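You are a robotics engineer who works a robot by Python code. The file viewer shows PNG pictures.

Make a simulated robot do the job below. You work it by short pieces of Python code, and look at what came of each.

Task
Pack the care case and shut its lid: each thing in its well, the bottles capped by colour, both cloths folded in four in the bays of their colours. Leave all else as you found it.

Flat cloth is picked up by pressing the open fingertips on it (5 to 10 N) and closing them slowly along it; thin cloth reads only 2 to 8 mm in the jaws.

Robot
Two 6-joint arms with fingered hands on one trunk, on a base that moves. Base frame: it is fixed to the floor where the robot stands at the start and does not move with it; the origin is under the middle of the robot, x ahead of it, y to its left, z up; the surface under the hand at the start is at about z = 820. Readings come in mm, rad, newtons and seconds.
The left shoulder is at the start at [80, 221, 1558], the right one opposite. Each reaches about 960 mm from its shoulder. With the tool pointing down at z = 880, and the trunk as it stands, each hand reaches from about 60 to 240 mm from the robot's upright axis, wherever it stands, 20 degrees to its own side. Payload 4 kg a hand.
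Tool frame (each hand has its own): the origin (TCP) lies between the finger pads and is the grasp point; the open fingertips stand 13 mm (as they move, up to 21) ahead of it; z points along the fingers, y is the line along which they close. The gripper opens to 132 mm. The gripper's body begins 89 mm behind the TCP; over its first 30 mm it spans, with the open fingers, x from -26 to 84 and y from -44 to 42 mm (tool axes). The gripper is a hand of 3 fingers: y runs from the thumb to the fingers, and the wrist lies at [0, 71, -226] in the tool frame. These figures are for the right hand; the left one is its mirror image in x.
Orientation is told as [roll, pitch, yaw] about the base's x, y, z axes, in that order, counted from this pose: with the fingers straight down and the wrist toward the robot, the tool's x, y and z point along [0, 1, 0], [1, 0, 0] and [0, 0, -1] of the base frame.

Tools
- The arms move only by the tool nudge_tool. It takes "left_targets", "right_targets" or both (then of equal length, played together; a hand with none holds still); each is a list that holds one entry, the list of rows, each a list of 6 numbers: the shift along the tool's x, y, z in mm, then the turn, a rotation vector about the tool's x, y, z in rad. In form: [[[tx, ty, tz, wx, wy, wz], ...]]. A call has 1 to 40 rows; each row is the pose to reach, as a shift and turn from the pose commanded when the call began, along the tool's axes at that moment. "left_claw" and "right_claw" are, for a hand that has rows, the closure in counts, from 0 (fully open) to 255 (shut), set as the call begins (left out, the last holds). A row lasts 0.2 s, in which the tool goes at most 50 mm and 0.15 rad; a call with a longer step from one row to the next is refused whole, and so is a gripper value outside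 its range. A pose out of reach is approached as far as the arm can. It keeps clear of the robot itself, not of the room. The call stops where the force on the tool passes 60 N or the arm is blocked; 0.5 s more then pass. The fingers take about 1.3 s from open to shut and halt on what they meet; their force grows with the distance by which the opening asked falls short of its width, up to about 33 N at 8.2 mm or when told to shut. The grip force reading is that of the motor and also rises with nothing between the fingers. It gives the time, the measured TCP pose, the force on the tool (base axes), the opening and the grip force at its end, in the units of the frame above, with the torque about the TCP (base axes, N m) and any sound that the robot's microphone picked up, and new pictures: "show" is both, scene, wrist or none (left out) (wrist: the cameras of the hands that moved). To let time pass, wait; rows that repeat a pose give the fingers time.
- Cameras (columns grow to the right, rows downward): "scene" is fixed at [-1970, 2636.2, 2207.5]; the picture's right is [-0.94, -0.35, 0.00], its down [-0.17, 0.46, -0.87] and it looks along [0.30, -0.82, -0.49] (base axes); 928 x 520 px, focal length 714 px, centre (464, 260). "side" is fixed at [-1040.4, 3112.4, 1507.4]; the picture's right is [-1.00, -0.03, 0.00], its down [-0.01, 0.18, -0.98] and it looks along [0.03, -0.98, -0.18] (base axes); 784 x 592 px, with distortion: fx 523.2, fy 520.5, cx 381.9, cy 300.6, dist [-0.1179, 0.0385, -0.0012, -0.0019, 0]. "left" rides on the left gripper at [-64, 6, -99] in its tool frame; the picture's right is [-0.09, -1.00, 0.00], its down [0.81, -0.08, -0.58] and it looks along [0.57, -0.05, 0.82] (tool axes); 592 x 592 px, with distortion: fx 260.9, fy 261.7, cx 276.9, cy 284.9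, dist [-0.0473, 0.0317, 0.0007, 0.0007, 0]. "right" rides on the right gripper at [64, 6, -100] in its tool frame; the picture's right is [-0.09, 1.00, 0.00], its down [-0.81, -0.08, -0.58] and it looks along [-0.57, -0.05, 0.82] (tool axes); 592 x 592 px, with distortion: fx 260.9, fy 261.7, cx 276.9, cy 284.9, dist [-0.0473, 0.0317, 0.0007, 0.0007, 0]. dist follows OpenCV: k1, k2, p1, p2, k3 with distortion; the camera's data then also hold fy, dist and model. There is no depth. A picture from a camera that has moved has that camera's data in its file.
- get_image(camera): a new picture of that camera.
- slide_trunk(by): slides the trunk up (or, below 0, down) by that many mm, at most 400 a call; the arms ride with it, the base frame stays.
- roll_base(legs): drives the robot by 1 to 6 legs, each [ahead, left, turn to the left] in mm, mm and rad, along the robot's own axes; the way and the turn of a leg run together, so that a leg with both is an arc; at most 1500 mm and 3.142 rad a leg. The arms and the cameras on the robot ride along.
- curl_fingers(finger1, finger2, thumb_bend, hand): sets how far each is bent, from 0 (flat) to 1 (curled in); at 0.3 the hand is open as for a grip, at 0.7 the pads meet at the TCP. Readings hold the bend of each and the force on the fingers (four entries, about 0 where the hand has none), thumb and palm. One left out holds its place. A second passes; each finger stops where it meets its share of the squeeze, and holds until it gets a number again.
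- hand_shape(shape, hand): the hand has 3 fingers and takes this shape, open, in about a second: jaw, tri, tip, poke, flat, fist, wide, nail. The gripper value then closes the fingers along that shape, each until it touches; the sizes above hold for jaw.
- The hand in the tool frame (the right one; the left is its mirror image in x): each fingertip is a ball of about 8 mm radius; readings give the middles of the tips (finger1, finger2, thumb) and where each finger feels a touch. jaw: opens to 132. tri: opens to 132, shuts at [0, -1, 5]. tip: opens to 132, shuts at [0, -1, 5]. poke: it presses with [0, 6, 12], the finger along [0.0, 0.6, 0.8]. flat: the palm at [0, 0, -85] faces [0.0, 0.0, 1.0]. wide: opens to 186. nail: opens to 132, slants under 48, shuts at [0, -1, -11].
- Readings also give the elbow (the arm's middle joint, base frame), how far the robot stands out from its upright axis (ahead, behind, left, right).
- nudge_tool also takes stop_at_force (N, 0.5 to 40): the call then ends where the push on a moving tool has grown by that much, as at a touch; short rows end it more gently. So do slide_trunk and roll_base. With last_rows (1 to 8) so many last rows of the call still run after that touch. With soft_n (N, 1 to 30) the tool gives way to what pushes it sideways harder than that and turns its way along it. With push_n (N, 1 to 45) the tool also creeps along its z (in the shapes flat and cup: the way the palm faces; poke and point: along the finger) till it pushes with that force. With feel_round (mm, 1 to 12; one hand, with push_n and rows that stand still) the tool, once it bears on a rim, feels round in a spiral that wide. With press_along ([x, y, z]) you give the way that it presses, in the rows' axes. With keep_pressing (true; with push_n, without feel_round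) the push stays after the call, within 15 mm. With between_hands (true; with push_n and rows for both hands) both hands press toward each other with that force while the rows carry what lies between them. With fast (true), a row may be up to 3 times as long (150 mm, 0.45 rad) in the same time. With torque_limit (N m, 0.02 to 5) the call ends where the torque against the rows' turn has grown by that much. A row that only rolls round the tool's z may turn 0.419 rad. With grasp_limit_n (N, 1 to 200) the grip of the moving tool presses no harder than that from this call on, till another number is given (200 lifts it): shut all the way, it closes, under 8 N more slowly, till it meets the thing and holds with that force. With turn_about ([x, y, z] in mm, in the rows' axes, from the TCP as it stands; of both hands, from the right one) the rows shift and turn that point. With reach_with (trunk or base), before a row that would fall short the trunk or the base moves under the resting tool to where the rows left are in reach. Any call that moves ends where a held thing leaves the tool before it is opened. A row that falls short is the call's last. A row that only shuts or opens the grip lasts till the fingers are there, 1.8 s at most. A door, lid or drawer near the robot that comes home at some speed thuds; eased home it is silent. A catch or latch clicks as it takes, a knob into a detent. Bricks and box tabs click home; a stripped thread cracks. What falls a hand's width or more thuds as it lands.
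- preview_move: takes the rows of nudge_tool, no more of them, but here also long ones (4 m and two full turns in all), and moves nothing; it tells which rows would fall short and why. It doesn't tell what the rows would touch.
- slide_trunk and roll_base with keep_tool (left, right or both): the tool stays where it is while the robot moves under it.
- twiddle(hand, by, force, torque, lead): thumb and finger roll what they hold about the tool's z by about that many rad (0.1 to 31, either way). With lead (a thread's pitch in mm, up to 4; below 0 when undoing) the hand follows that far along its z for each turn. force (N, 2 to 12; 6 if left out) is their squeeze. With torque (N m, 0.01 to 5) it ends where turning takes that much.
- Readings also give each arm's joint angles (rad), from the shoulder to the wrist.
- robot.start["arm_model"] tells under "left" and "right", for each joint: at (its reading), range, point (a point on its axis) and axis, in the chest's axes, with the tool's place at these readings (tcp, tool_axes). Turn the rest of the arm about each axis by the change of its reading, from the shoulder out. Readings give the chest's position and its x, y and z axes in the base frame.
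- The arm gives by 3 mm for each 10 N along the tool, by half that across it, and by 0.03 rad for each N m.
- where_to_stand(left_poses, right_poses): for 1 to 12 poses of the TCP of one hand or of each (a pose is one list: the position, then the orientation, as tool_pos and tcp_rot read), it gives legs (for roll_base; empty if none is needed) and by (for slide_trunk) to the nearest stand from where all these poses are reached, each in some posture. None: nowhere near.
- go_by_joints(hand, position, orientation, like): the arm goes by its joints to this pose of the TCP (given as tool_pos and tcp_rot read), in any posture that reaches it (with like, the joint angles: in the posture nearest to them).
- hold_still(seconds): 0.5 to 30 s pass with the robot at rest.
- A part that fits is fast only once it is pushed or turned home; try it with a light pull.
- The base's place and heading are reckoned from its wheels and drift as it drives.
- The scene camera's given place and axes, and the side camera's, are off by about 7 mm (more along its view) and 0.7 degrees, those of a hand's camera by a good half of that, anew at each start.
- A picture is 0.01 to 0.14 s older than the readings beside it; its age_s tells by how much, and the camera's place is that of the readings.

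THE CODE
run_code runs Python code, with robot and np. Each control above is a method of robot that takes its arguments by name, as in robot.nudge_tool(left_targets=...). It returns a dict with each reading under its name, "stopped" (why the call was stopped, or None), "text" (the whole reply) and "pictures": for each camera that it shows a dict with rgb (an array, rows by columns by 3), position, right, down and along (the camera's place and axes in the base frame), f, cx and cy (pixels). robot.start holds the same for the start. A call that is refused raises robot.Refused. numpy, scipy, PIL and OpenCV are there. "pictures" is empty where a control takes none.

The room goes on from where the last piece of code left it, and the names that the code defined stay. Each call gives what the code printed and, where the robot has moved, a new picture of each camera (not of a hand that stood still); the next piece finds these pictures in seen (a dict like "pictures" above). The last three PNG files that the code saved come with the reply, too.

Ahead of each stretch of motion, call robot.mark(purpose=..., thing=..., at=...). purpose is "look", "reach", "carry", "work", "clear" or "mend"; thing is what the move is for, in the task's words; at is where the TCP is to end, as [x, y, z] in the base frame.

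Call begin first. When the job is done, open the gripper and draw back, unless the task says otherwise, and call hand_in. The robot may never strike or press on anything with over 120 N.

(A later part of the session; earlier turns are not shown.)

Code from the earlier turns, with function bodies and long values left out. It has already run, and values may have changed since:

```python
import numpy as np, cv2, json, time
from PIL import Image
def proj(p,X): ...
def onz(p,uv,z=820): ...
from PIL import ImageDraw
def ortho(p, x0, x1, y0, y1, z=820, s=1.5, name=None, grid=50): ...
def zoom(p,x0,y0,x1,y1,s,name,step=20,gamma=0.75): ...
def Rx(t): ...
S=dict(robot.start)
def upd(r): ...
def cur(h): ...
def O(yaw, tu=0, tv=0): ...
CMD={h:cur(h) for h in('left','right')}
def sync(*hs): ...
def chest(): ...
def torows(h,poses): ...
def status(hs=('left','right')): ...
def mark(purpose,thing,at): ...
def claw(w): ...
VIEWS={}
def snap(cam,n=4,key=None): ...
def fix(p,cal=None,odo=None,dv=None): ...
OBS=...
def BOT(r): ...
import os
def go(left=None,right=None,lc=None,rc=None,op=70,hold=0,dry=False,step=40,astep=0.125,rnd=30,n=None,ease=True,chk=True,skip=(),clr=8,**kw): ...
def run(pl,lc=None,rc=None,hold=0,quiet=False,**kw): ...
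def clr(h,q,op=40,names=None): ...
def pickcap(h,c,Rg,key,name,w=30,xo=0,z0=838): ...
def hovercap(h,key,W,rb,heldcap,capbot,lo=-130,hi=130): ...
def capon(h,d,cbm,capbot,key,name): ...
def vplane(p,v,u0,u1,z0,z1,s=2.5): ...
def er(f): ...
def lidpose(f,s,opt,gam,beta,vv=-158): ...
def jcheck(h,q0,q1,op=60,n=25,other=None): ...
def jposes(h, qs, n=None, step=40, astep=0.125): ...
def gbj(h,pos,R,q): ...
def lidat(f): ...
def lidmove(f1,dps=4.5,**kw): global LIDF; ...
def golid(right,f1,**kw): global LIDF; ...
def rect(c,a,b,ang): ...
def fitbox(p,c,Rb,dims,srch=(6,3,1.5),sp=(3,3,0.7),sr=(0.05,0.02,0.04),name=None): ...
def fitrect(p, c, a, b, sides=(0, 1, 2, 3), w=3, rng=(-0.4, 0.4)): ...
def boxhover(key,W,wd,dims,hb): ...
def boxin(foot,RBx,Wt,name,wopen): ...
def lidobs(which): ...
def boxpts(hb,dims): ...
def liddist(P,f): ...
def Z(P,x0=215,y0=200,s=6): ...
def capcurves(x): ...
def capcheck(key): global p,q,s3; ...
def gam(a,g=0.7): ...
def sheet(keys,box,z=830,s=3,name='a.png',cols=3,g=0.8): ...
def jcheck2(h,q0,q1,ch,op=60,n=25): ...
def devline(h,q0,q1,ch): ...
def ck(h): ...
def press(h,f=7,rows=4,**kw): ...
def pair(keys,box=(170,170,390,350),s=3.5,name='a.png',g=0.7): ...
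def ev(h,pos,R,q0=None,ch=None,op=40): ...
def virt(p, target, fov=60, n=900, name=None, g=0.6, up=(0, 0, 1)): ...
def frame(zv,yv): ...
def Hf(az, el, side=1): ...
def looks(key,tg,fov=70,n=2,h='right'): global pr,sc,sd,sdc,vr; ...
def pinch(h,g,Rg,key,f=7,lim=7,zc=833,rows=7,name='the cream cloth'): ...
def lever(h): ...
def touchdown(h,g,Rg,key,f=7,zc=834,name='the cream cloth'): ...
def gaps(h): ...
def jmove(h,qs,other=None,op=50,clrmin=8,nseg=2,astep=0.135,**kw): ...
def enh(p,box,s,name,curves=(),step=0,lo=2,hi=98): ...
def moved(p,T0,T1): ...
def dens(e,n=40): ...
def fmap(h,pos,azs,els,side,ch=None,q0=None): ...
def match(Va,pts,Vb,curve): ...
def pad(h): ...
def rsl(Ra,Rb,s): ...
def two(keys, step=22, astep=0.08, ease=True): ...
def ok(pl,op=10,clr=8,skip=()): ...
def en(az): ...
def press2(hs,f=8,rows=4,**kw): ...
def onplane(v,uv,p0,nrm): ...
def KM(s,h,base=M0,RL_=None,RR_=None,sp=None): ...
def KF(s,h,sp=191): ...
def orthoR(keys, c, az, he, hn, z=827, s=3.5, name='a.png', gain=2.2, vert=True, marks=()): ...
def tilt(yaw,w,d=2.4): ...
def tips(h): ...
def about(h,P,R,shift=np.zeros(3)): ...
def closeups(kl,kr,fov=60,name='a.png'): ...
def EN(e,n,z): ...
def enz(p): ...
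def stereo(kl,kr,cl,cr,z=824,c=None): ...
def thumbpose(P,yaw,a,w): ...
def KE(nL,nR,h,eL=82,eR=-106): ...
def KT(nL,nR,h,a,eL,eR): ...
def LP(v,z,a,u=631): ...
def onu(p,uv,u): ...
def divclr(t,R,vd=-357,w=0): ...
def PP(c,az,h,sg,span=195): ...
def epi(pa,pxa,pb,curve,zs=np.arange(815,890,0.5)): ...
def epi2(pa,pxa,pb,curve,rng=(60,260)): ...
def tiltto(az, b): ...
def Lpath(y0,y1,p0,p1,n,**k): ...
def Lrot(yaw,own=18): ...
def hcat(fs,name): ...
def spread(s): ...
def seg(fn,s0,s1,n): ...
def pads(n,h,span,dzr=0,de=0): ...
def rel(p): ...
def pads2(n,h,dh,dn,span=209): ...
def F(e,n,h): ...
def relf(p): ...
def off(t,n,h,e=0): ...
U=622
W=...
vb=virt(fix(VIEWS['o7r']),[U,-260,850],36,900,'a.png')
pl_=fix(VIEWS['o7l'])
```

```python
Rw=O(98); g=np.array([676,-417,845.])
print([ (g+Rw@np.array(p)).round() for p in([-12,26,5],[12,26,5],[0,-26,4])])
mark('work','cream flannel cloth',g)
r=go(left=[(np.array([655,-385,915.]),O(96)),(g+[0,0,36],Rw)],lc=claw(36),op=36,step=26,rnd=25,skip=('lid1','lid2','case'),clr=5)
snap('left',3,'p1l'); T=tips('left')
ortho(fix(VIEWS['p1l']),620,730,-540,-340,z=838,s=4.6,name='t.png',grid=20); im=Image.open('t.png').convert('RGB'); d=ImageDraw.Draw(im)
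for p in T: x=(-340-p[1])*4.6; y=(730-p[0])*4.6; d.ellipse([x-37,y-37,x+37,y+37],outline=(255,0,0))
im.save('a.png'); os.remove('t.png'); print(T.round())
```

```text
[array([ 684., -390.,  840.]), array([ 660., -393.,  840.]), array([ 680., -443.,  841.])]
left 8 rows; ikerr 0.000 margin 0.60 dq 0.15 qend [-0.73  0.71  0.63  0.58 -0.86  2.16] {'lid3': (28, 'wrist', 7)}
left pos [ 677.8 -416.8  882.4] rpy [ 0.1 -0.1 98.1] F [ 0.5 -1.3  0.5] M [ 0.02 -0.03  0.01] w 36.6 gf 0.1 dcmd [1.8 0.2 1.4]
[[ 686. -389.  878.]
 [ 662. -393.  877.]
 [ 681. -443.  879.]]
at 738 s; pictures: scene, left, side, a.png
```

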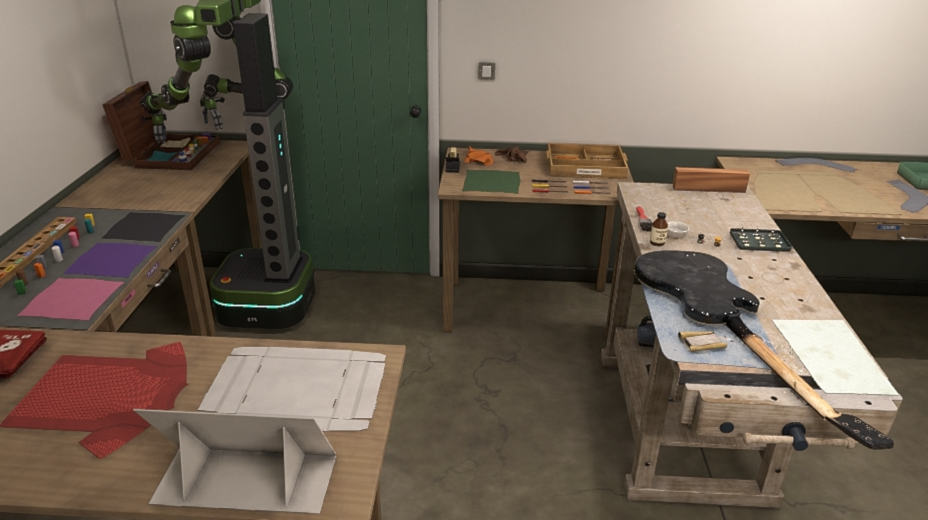

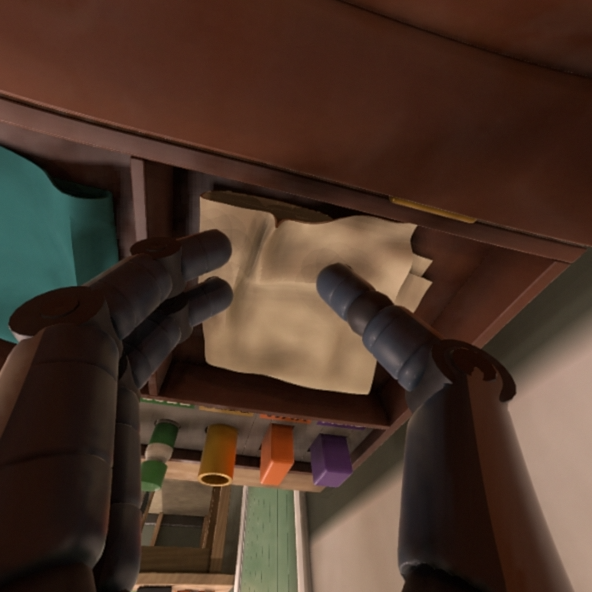

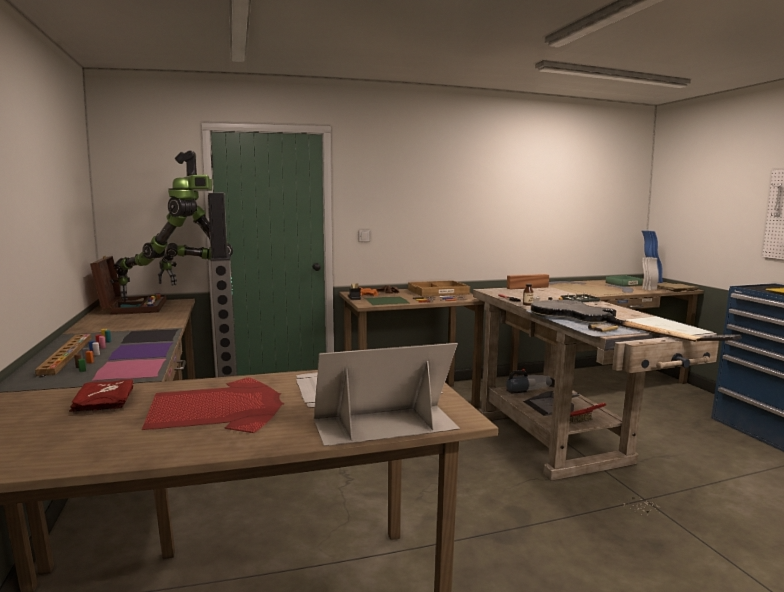

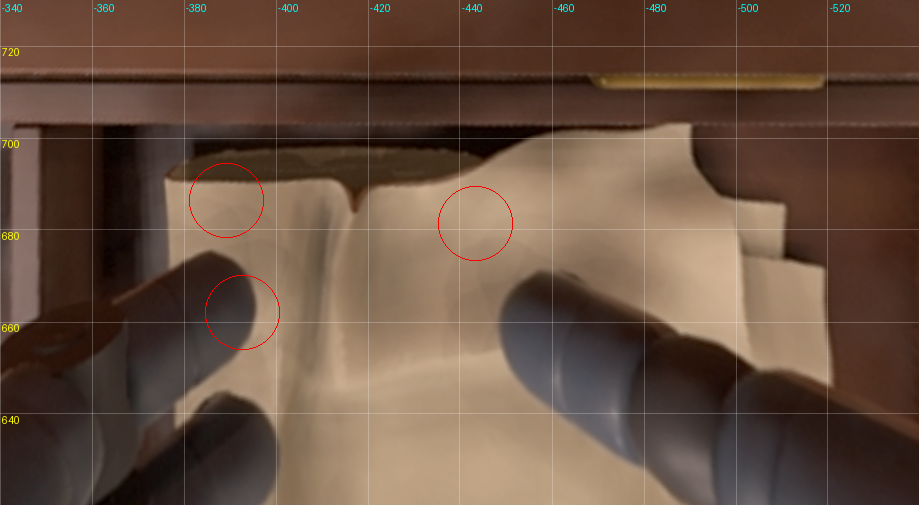

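```python
g=np.array([674.5,-419,845.]); Rw=O(98)@Rx(np.radians(0.3))
r=run({'left':[(np.r_[g[:2],z],Rw) for z in(873,863,855,850,847)]},quiet=True)
r=press2(['left'],7,4); print('lever',lever('left'),S['left_touch'],tips('left').round())
snap('left',2,'p2l'); zoom(VIEWS['p2l'],170,170,560,420,2.3,'a.png',step=20,gamma=0.55)
```

```text
> left hand out of reach, approached as far as the arm can: row 1 (row 1: the arm is stretched; short by 0.0 mm and 0.0 rad)
left pos [ 676.3 -417.4  845.6] rpy [-0.1  0.2 98.1] F [-1.3 -0.6  1.3] M [-0.03 -0.   -0.01] w 36.6 gf 0.0 dcmd [ 1.8  1.6 -1.4]
lever (-10.2, -20.1, 1.3) [[-14.2, 3.7, 14.2], None, None] [[ 685. -390.  841.]
 [ 661. -393.  840.]
 [ 680. -444.  842.]]
at 739 s; pictures: scene, left, side, a.png
```

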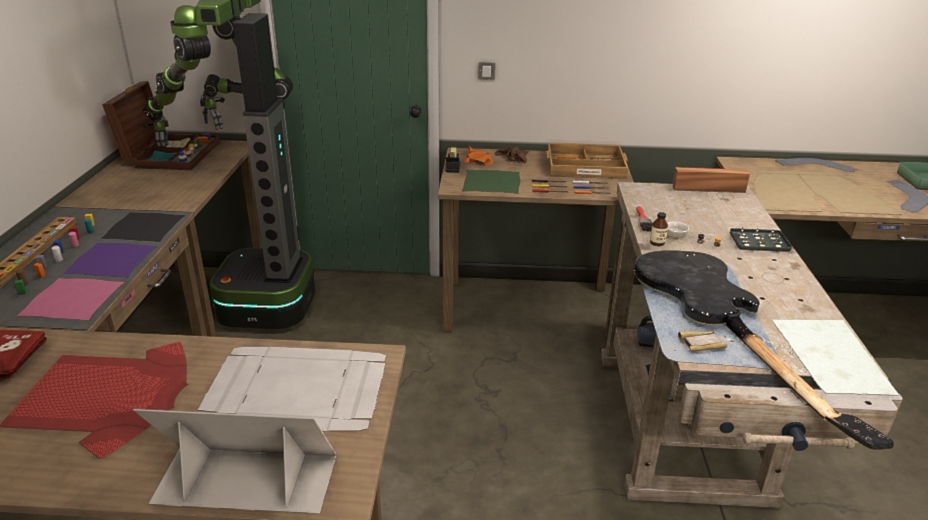

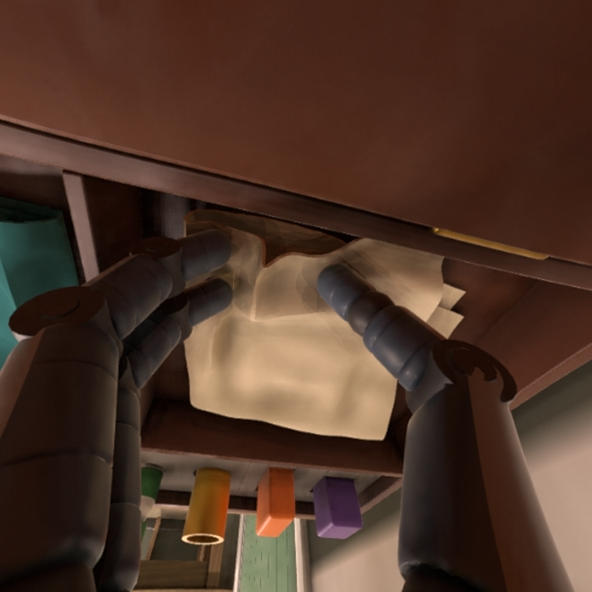

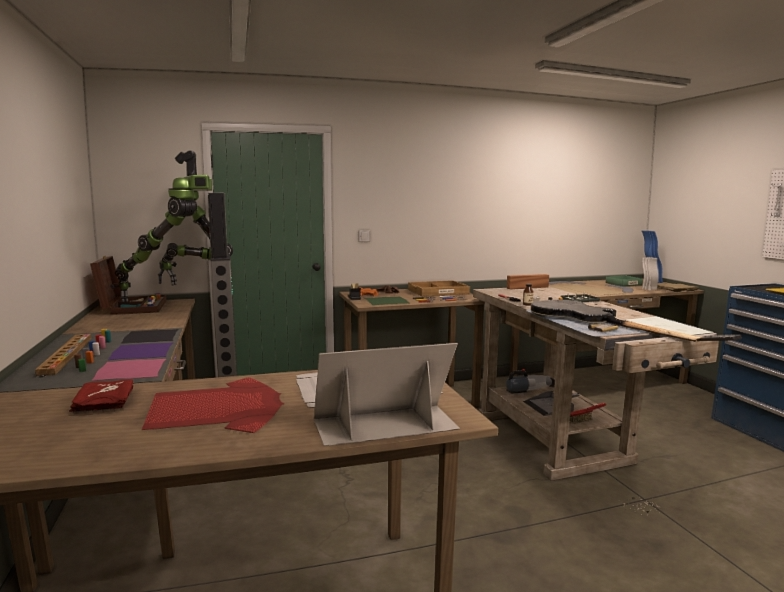

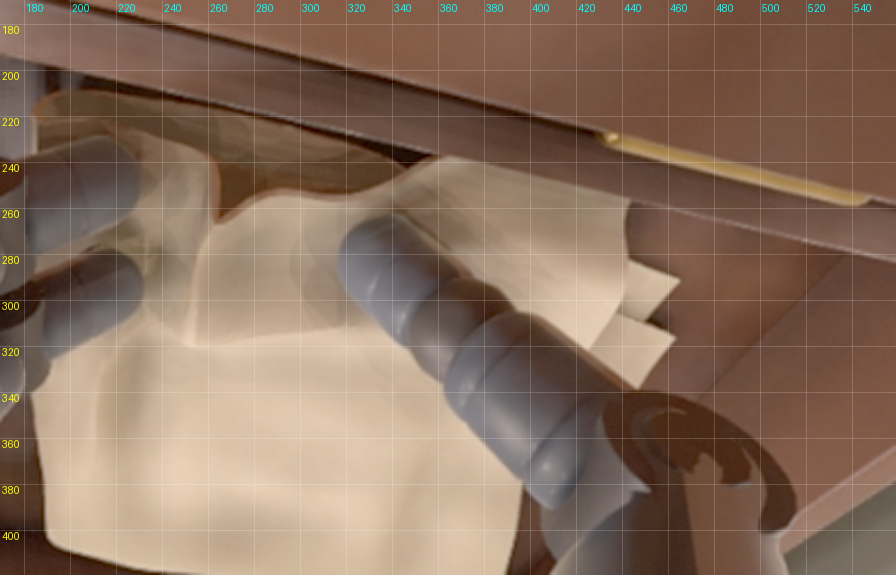

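```python
r=upd(robot.slide_trunk(by=-22,keep_tool='left')); print(r['stopped']); sync(); status(); print(chest()[0],S['left_joint angles'])
r=press2(['left'],7,5); print('lever',lever('left'),S['left_touch'],tips('left').round())
```

```text
None
left pos [ 676.2 -417.   845.4] rpy [ 0.   0.2 98.1] F [-0.4 -1.2  1.7] M [-0.06 -0.   -0.01] w 37.1 gf 0.1 dcmd [0. 0. 0.]
right pos [ 400.7 -427.9  969.6] rpy [ -0.2  -0.2 139.5] F [-1.2  0.2  0.1] M [0.   0.   0.01] w 112.2 gf 0.1 dcmd [0. 0. 0.]
[ 147.48 -169.56 1482.1 ] [-0.738, 0.89, 0.0, 0.159, 0.78, -0.62, 1.901]
  > left hand out of reach, approached as far as the arm can: row 2 (row 2: the arm is stretched; short by 0.0 mm and 0.0 rad)
left pos [ 675.9 -418.3  844.8] rpy [-0.1  0.2 98.1] F [ 1.2 -0.7  3.9] M [-0.12 -0.02  0.05] w 37.0 gf 0.1 dcmd [-0.3 -1.3 -0.6]
lever (3.9, -28.3, 3.9) [[-14.2, 3.7, 14.2], None, None] [[ 684. -391.  840.]
 [ 660. -394.  840.]
 [ 680. -445.  841.]]
at 741 s; pictures: scene, side
```

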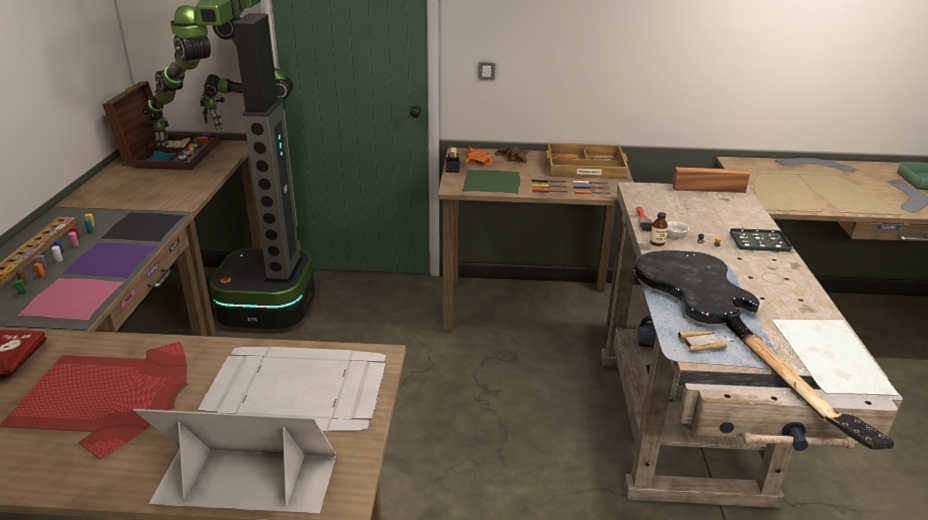

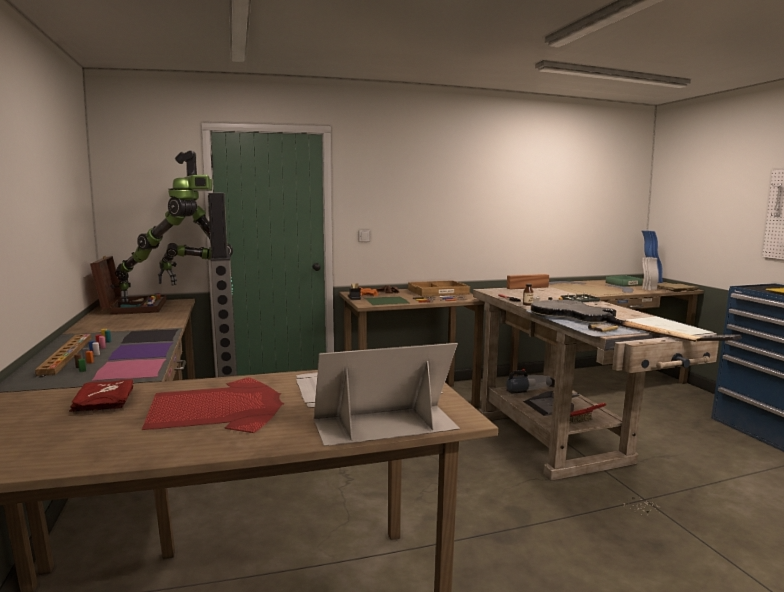

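```python
import time, inspect
status(); print(S['left_joint angles'], chest()[0], lever('left'))
p=snap('left',4,'nowL'); Image.fromarray(p['rgb']).resize((1184,1184),Image.BICUBIC).save('a.png')
p=snap('right',4,'nowR'); Image.fromarray(p['rgb']).resize((1184,1184),Image.BICUBIC).save('b.png')
print(list(VIEWS.keys())[-20:])
print({k:v for k,v in OBS.items()})
```

```text
left pos [ 675.9 -418.3  844.8] rpy [-0.1  0.2 98.1] F [ 1.2 -0.7  3.9] M [-0.12 -0.02  0.05] w 37.0 gf 0.1 dcmd [0. 0. 0.]
right pos [ 400.6 -427.8  969.7] rpy [ -0.2  -0.1 139.5] F [ 0.2 -0.3 -0.3] M [ 0.01  0.03 -0.01] w 112.2 gf 0.0 dcmd [-0.2  0.2  0.1]
[-0.738, 0.874, 0.0, 0.187, 0.77, -0.628, 1.915] [ 147.22 -169.37 1482.1 ] (3.9, -28.3, 3.9)
['n6l', 'n6r', 'o1l', 'o1r', 'o2l', 'o2r', 'o3l', 'o3r', 'o4l', 'o4r', 'o5l', 'o5r', 'o6l', 'o6r', 'o7l', 'o7r', 'p1l', 'p2l', 'nowL', 'nowR']
{'bench': ([230, -605, 700], [880, 2000, 818.5]), 'backwall': ([873, -2000, 0], [2000, 2000, 3000]), 'rightwall': ([-2000, -2000, 0], [2000, -598, 3000]), 'case': ([430, -560, 818], [720, -154, 862]), 'lid1': ([715, -560, 860], [785, -154, 1000]), 'lid2': ([738, -560, 1000], [800, -154, 1080]), 'lid3': ([752, -560, 1080], [815, -154, 1152]), 'bottles': ([460, -545, 850], [512, -175, 900]), 'spools': ([555, 452, 818], [810, 1000, 892]), 'table2': ([200, 300, 700], [880, 2000, 823])}
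at 741 s; pictures: a.png, b.png
```

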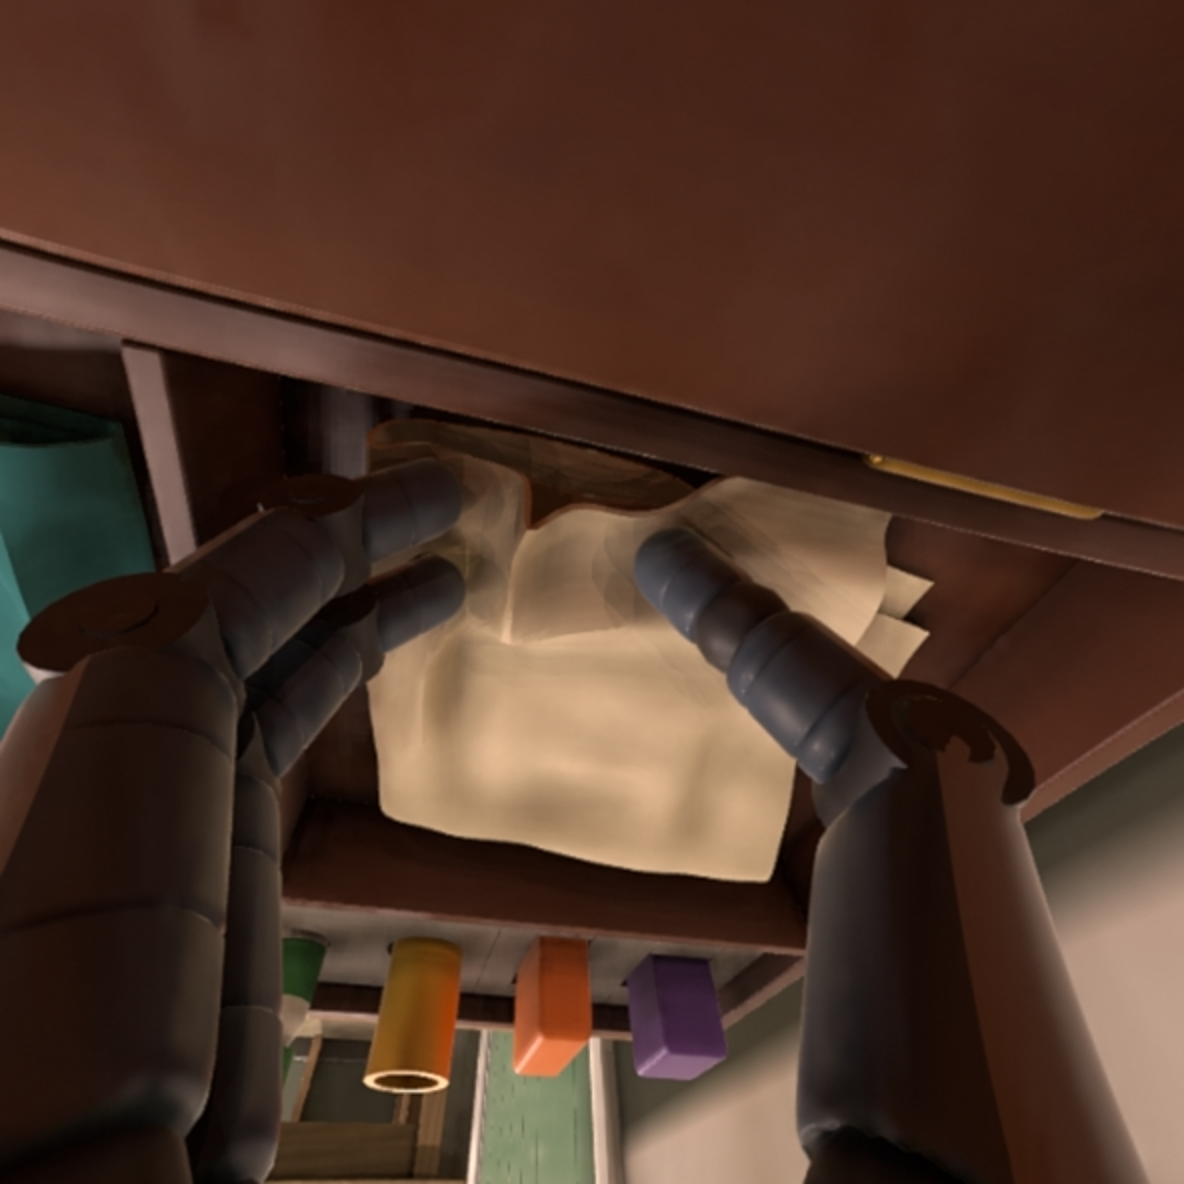

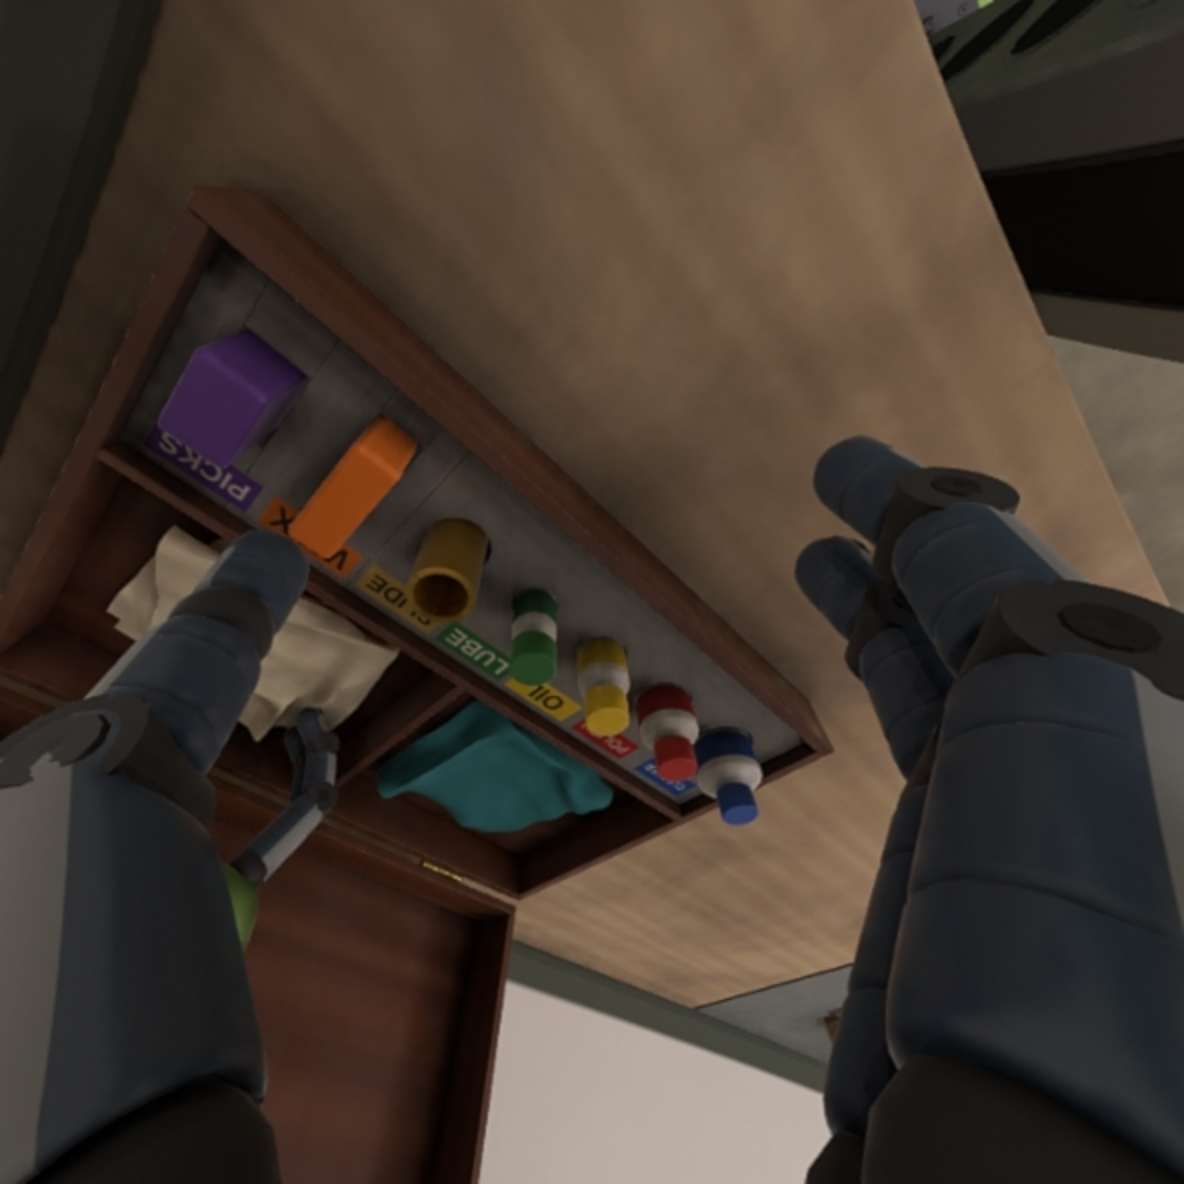

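```python
print(S['trunk travel'] if 'trunk travel' in S else [k for k in S.keys()])
t0,R0=CMD['left']; print(t0,R0.round(3)); print(np.array(S['left_fingertips']).round(1))
for d in ([0,-8,-1.5],[0,-10,-3],[0,-15,-5],[0,-20,-10]):
    r=robot.preview_move(left_targets=[torows('left',[(t0+np.array(d),R0)])]); print(d,r['text'][:300])
```

```text
['stopped', 'text', 'clock', 'left_tool_pos', 'left_tcp_rot', 'left_wrist_force', 'left_moment', 'left_gripper_width', 'left_grasp_force', 'left_shape', 'left_bend', 'left_finger forces', 'left_fingertips', 'left_joint angles', 'left_elbow', 'right_tool_pos', 'right_tcp_rot', 'right_wrist_force', 'right_moment', 'right_gripper_width', 'right_grasp_force', 'right_shape', 'right_bend', 'right_finger forces', 'right_fingertips', 'right_joint angles', 'right_elbow', 'trunk travel left (down, up)', 'robot x, y, heading', 'stands out', 'chest position', 'chest axes', 'pictures', 'arm_model', "left joints allow a turn about the tool's z of", "right joints allow a turn about the tool's z of", 'left_mean force', 'right_mean force', 'right_touch', 'stopped in row 11 (right hand)', 'stopped in row 9 (right hand)', 'stopped in row 6 (right hand)', 'stopped in row 4 (right hand)', 'stopped in row 8 (right hand)', 'left_touch', 'stopped in row 9 (left hand)', 'stopped in row 16 (right hand)', 'heard', 'stopped in row 15 (left hand)', 'stopped in row 13 (left hand)', 'stopped in row 12 (right hand)', 'stopped in row 5 (right hand)', 'stopped in row 7 (left hand)', 'stopped in row 8 (left hand)', 'stopped in row 3 (right hand)', 'stopped in row 5 (left hand)', 'left hand out of reach, approached as far as the arm can']
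[ 675.87 -418.32  844.8 ] [[-0.99 -0.14  0.  ]
 [-0.14  0.99 -0.  ]
 [-0.   -0.   -1.  ]]
[[-12.4  26.    4.7]
 [ 12.1  26.1   5. ]
 [  0.1 -26.9   3.5]]
[0, -8, -1.5] left hand would fall short: row 1 (row 1: the arm is stretched; short by 9.0 mm and 0.0 rad; the last pose is in reach with the trunk moved by -150.0 mm; with reach_with the robot looks for a place from which the rows are in reach)
left fingertips at the last pose, as now bent (base frame): [[771.0,
[0, -10, -3] left hand would fall short: row 1 (row 1: the arm is stretched; short by 12.0 mm and 0.0 rad; the last pose is in reach with the trunk moved by -150.0 mm; with reach_with the robot looks for a place from which the rows are in reach)
left fingertips at the last pose, as now bent (base frame): [[772.0
[0, -15, -5] left hand would fall short: row 1 (row 1: the arm is stretched; short by 17.0 mm and 0.0 rad; the last pose is in reach with the trunk moved by -150.0 mm; with reach_with the robot looks for a place from which the rows are in reach)
left fingertips at the last pose, as now bent (base frame): [[773.0
[0, -20, -10] left hand would fall short: row 1 (row 1: the arm is stretched; short by 24.0 mm and 0.0 rad; the last pose is in reach with the trunk moved by -150.0 mm; with reach_with the robot looks for a place from which the rows are in reach)
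left fingertips at the last pose, as now bent (base frame): [[775.0
at 741 s; pictures: scene, side
```

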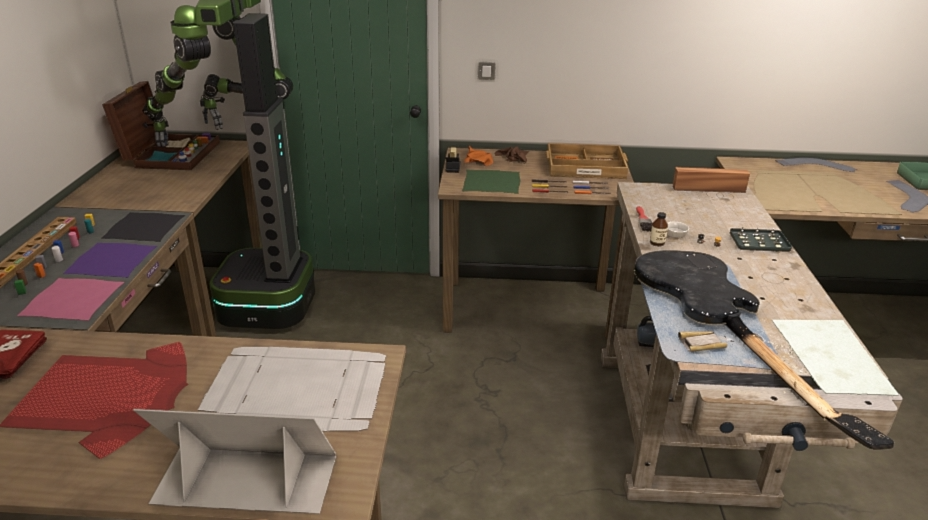

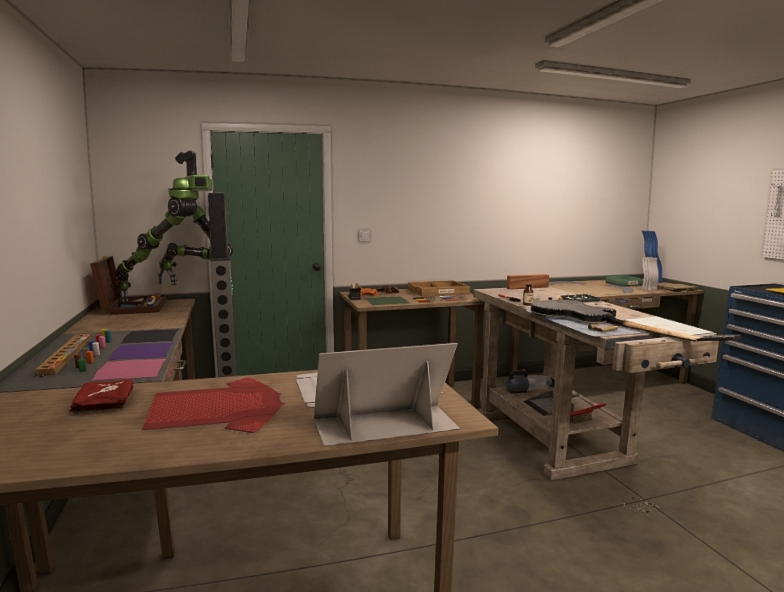

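```python
print(S['trunk travel left (down, up)'])
t0,R0=CMD['left']
R1=Rx(np.radians(-2))@R0   # +v side (fingers) lower
print((R1@np.array([0,26,5.]))[2]-(R1@np.array([0,-27,3.5]))[2])
T_touch=t0.copy()
mark('reach','wrinkle in the flannel cloth',t0)
r=go(left=[(t0+[0,0,30],R1)],op=37,skip=('lid1','lid2','case'),n=3,chk=False)
print(chest()[0],S['left_joint angles'],S['trunk travel left (down, up)'])
```

```text
[-736.0, 104.0]
-3.5419984212932802
left pos [ 675.5 -417.9  872.6] rpy [ 0.1  2.1 98. ] F [-0.4  0.5 -0.5] M [ 0.01  0.02 -0.01] w 37.0 gf 0.0 dcmd [-0.4  0.4 -2.2]
[ 147.63 -169.39 1482.6 ] [-0.73, 0.672, 0.0, 0.661, 0.627, -0.833, 2.133] [-736.0, 104.0]
at 742 s; pictures: scene, left, side
```

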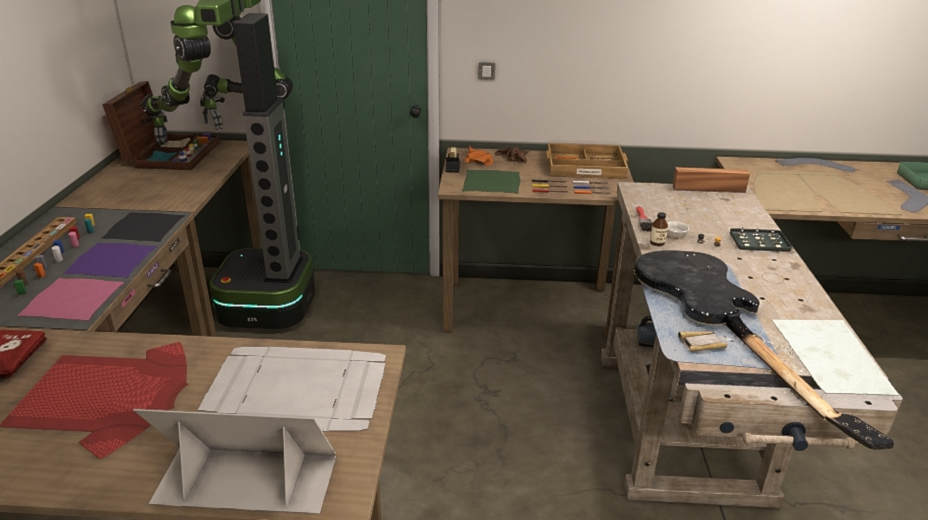

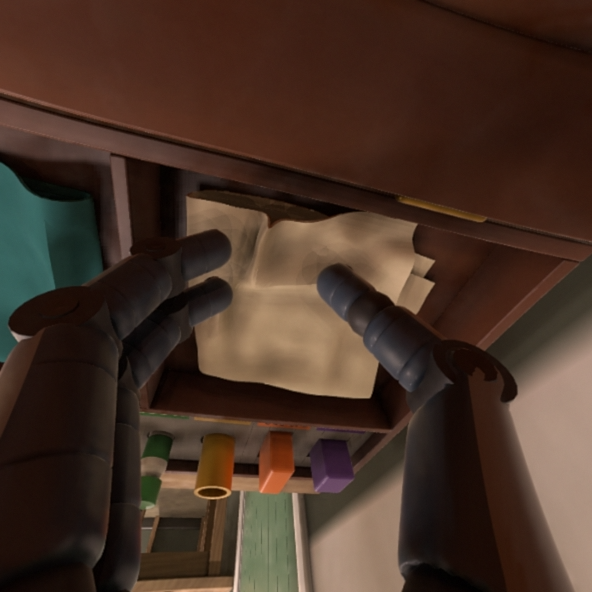

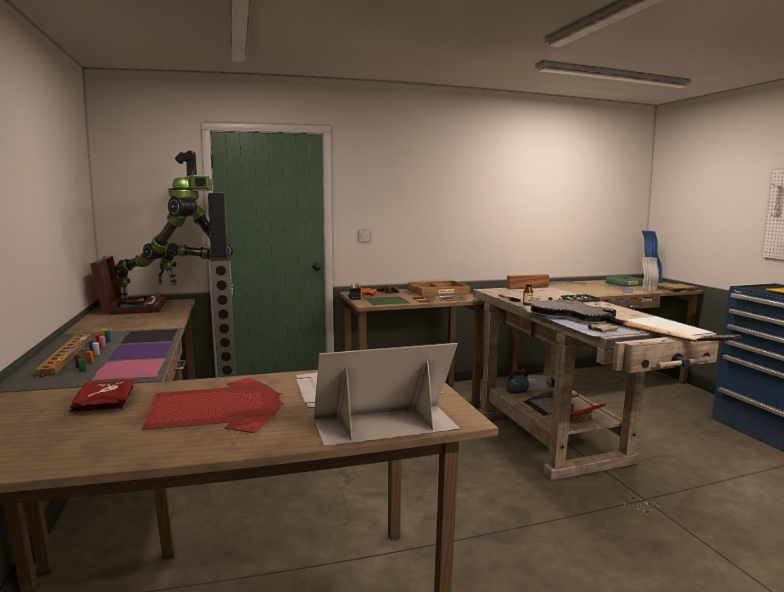

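```python
snap('left',4,'q1l')
r=upd(robot.slide_trunk(by=-22,stop_at_force=4)); print(r['stopped']); sync(); status(); print(chest()[0],S['left_joint angles'],S['trunk travel left (down, up)']); print(tips('left').round(1))
```

```text
None
left pos [ 675.8 -417.7  851. ] rpy [ 0.1  2.1 98. ] F [-0.  -0.1 -0.1] M [-0.03 -0.01  0.02] w 37.2 gf 0.1 dcmd [0. 0. 0.]
right pos [ 400.  -429.1  947.9] rpy [ -0.2  -0.2 139.5] F [0.  0.4 0.6] M [ 0.    0.   -0.02] w 112.2 gf 0.1 dcmd [0. 0. 0.]
[ 149.19 -169.46 1460.8 ] [-0.728, 0.672, 0.0, 0.663, 0.625, -0.836, 2.135] [-714.0, 126.0]
[[ 647.4 -413.1  846. ]
 [ 654.1 -436.7  846.5]
 [ 701.6 -410.4  847.4]]
at 744 s; pictures: scene, right, left, side
```

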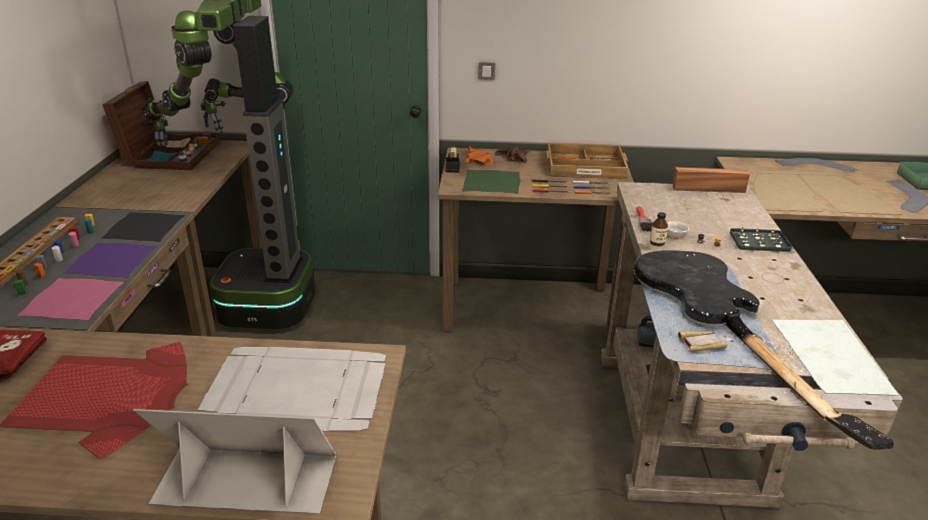

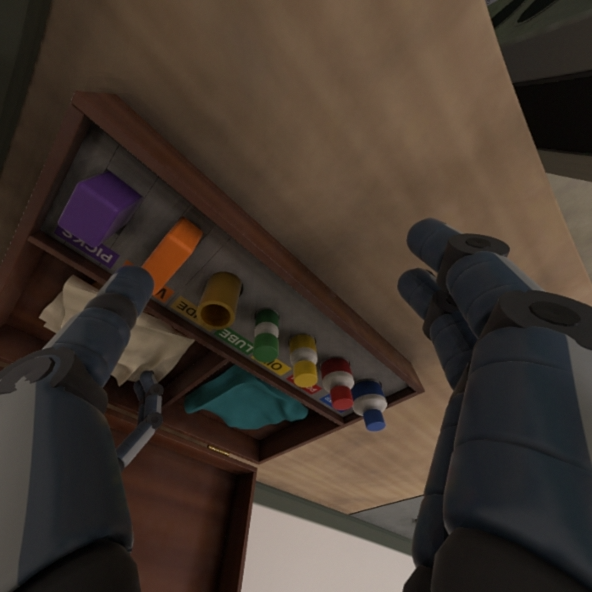

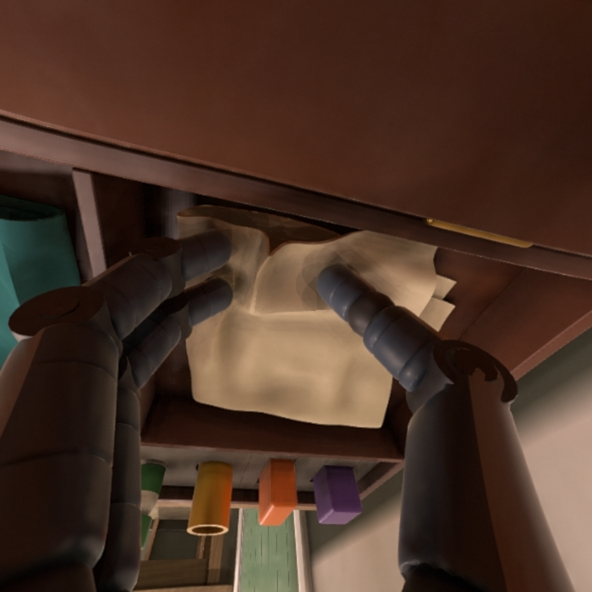

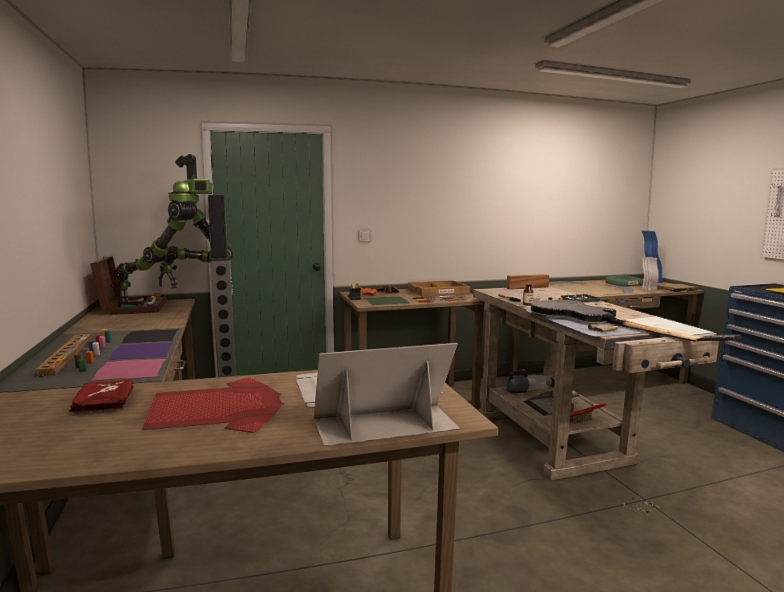

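```python
print(S['left_fingertips'], cur('left')); print(r['text'])
```

```text
[[-12.4, 26.0, 4.7], [12.1, 26.1, 5.0], [0.1, -26.9, 3.5]] (array([ 675.76, -417.65,  851.  ]), array([[ 0.28, -0.96,  0.01],
       [-0.96, -0.28, -0.03],
       [ 0.03,  0.  , -1.  ]]))
clock: 744.4
left_tool_pos: [769.0, -199.3, 851.0]
left_tcp_rot: [0.002, 0.037, 2.011]
left_wrist_force: [0.0, -0.1, -0.1]
left_moment: [-0.02, -0.02, 0.02]
left_gripper_width: 37.2
left_grasp_force: 0.1
left_shape: tip
left_bend: [0.59, 0.59, 0.59]
left_finger forces: [0.0, 0.0, 0.0, 0.0, 0.0, 0.1]
left_fingertips: [[-12.4, 26.0, 4.7], [12.1, 26.1, 5.0], [0.1, -26.9, 3.5]]
left_joint angles: [-0.728, 0.672, 0.0, 0.663, 0.625, -0.836, 2.135]
left_elbow: [441.0, 9.0, 1190.2]
right_tool_pos: [508.9, -291.7, 947.9]
right_tcp_rot: [-0.003, -0.003, 2.735]
right_wrist_force: [-0.1, 0.4, 0.6]
right_moment: [0.0, 0.0, -0.02]
right_gripper_width: 112.2
right_grasp_force: 0.1
right_shape: jaw
right_bend: [0.37, 0.37, 0.36]
right_finger forces: [0.0, 0.0, 0.1, 0.0, 0.0, 0.0]
right_fingertips: [[12.1, 63.2, 6.3], [-12.7, 62.8, 5.3], [0.1, -63.5, 4.8]]
right_joint angles: [-0.054, -0.744, 0.0, 2.466, -0.489, -1.216, -2.332]
right_elbow: [119.7, -381.3, 1163.0]
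trunk travel left (down, up): [-714.0, 126.0]
robot x, y, heading: [194.5, -112.5, 0.301]
stands out: [618.0, 290.0, 320.0, 331.0]
chest position: [192.6, -117.8, 1460.8]
chest axes: [[0.9559, 0.2936, -0.0013], [-0.2936, 0.9559, 0.0012], [0.0016, -0.0008, 1.0]]
at 744 s; pictures: none, as the robot has not moved
```

```python
R0=np.array([[0,1.,0],[1,0,0],[0,0,-1]])
sync(); status(); print(tips('left').round(1)); print(CMD['left'][1].round(3)); print(O(98).round(3))
# globals that helpers rely on
import types
used=set()
for k,v in list(globals().items()):
    if isinstance(v,types.FunctionType):
        used|={n for n in v.__code__.co_names if n in globals() and not isinstance(globals()[n],(types.FunctionType,types.ModuleType))}
print(sorted(used))
```

```text
left pos [ 675.8 -417.7  851. ] rpy [ 0.1  2.1 98. ] F [-0.  -0.1 -0.1] M [-0.03 -0.01  0.02] w 37.2 gf 0.1 dcmd [0. 0. 0.]
right pos [ 400.  -429.1  947.9] rpy [ -0.2  -0.2 139.5] F [0.  0.4 0.6] M [ 0.    0.   -0.02] w 112.2 gf 0.1 dcmd [0. 0. 0.]
[[ 684.4 -390.4  845.3]
 [ 660.1 -393.7  845.1]
 [ 679.4 -444.4  848.5]]
[[-0.99 -0.14  0.  ]
 [-0.14  0.99 -0.04]
 [ 0.   -0.04 -1.  ]]
[[-0.99 -0.14  0.  ]
 [-0.14  0.99  0.  ]
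 [ 0.    0.   -1.  ]]
['AM', 'AZ', 'CAL', 'CMD', 'Cd', 'Cf', 'Cs', 'D1c', 'EPOCH', 'FEAT', 'HG', 'IDX', 'LD', 'LID65', 'LIDF', 'LIDLOW', 'LIDOPEN', 'LIDREF', 'MINCLR', 'Mf', 'NOM', 'OBS', 'OBSV', 'ODO', 'PTS', 'R', 'R0', 'RB', 'RL', 'RR', 'Rot', 'Rot_', 'S', 'SP', 'T', 'TB', 'VIEWS', 'W', 'ZB', 'ZF', 'ZN', 'az', 'c_', 'capbot', 'd0', 'e_', 'fb', 'heldcap', 'line', 'n_', 'p', 'pL0', 'pL1', 'pr', 'q', 'r_', 'robot', 's2', 's3', 'sc', 'sd', 'sdc', 't', 'vr', 'x']
at 744 s; pictures: none, as the robot has not moved
```

```python
ta,Ra_=CMD['left']
mark('work','flannel cloth: smooth the wrinkle',ta+[0,-8,-7])
pl={'left':[(ta+[0,0,-3],Ra_),(ta+[0,0,-5.5],Ra_)]+[(ta+[0,0,-5.5],Ra_)]*5}
r=run(pl,push_n=7,press_along=[float(x) for x in Ra_.T@np.array([0,0,-1.])]); print(lever('left'),S['left_finger forces'],S['left_joint angles']); print(tips('left').round(1)); print(r['text'][:400])
```

```text
left pos [ 676.2 -419.2  846.1] rpy [ 0.1  2.1 98. ] F [-0.9  1.1  7.5] M [0.13 0.04 0.  ] w 35.1 gf 0.1 dcmd [ 0.5 -1.5  0.6]
(2.2, 16.2, 7.5) [0.0, 0.1, 0.1, 0.1, 0.0, 0.1] [-0.73, 0.698, 0.0, 0.597, 0.646, -0.801, 2.103]
[[ 684.9 -391.9  840.4]
 [ 660.6 -395.2  840.2]
 [ 679.9 -445.9  843.6]]
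clock: 745.9
left_tool_pos: [769.9, -200.6, 846.1]
left_tcp_rot: [0.002, 0.037, 2.011]
left_wrist_force: [-1.2, 0.8, 7.5]
left_mean force: [-1.63, 1.13, 9.29]
left_moment: [0.11, 0.08, 0.0]
left_gripper_width: 35.1
left_grasp_force: 0.1
left_shape: tip
left_bend: [0.59, 0.59, 0.59]
left_finger forces: [0.0, 0.1, 0.1, 0.1, 0.0, 0.1]
left_fingertips: [[-12.4, 26.0, 4.7], [12.1, 26.1, 5.0], [0.1, -26
at 746 s; pictures: scene, left, side
```

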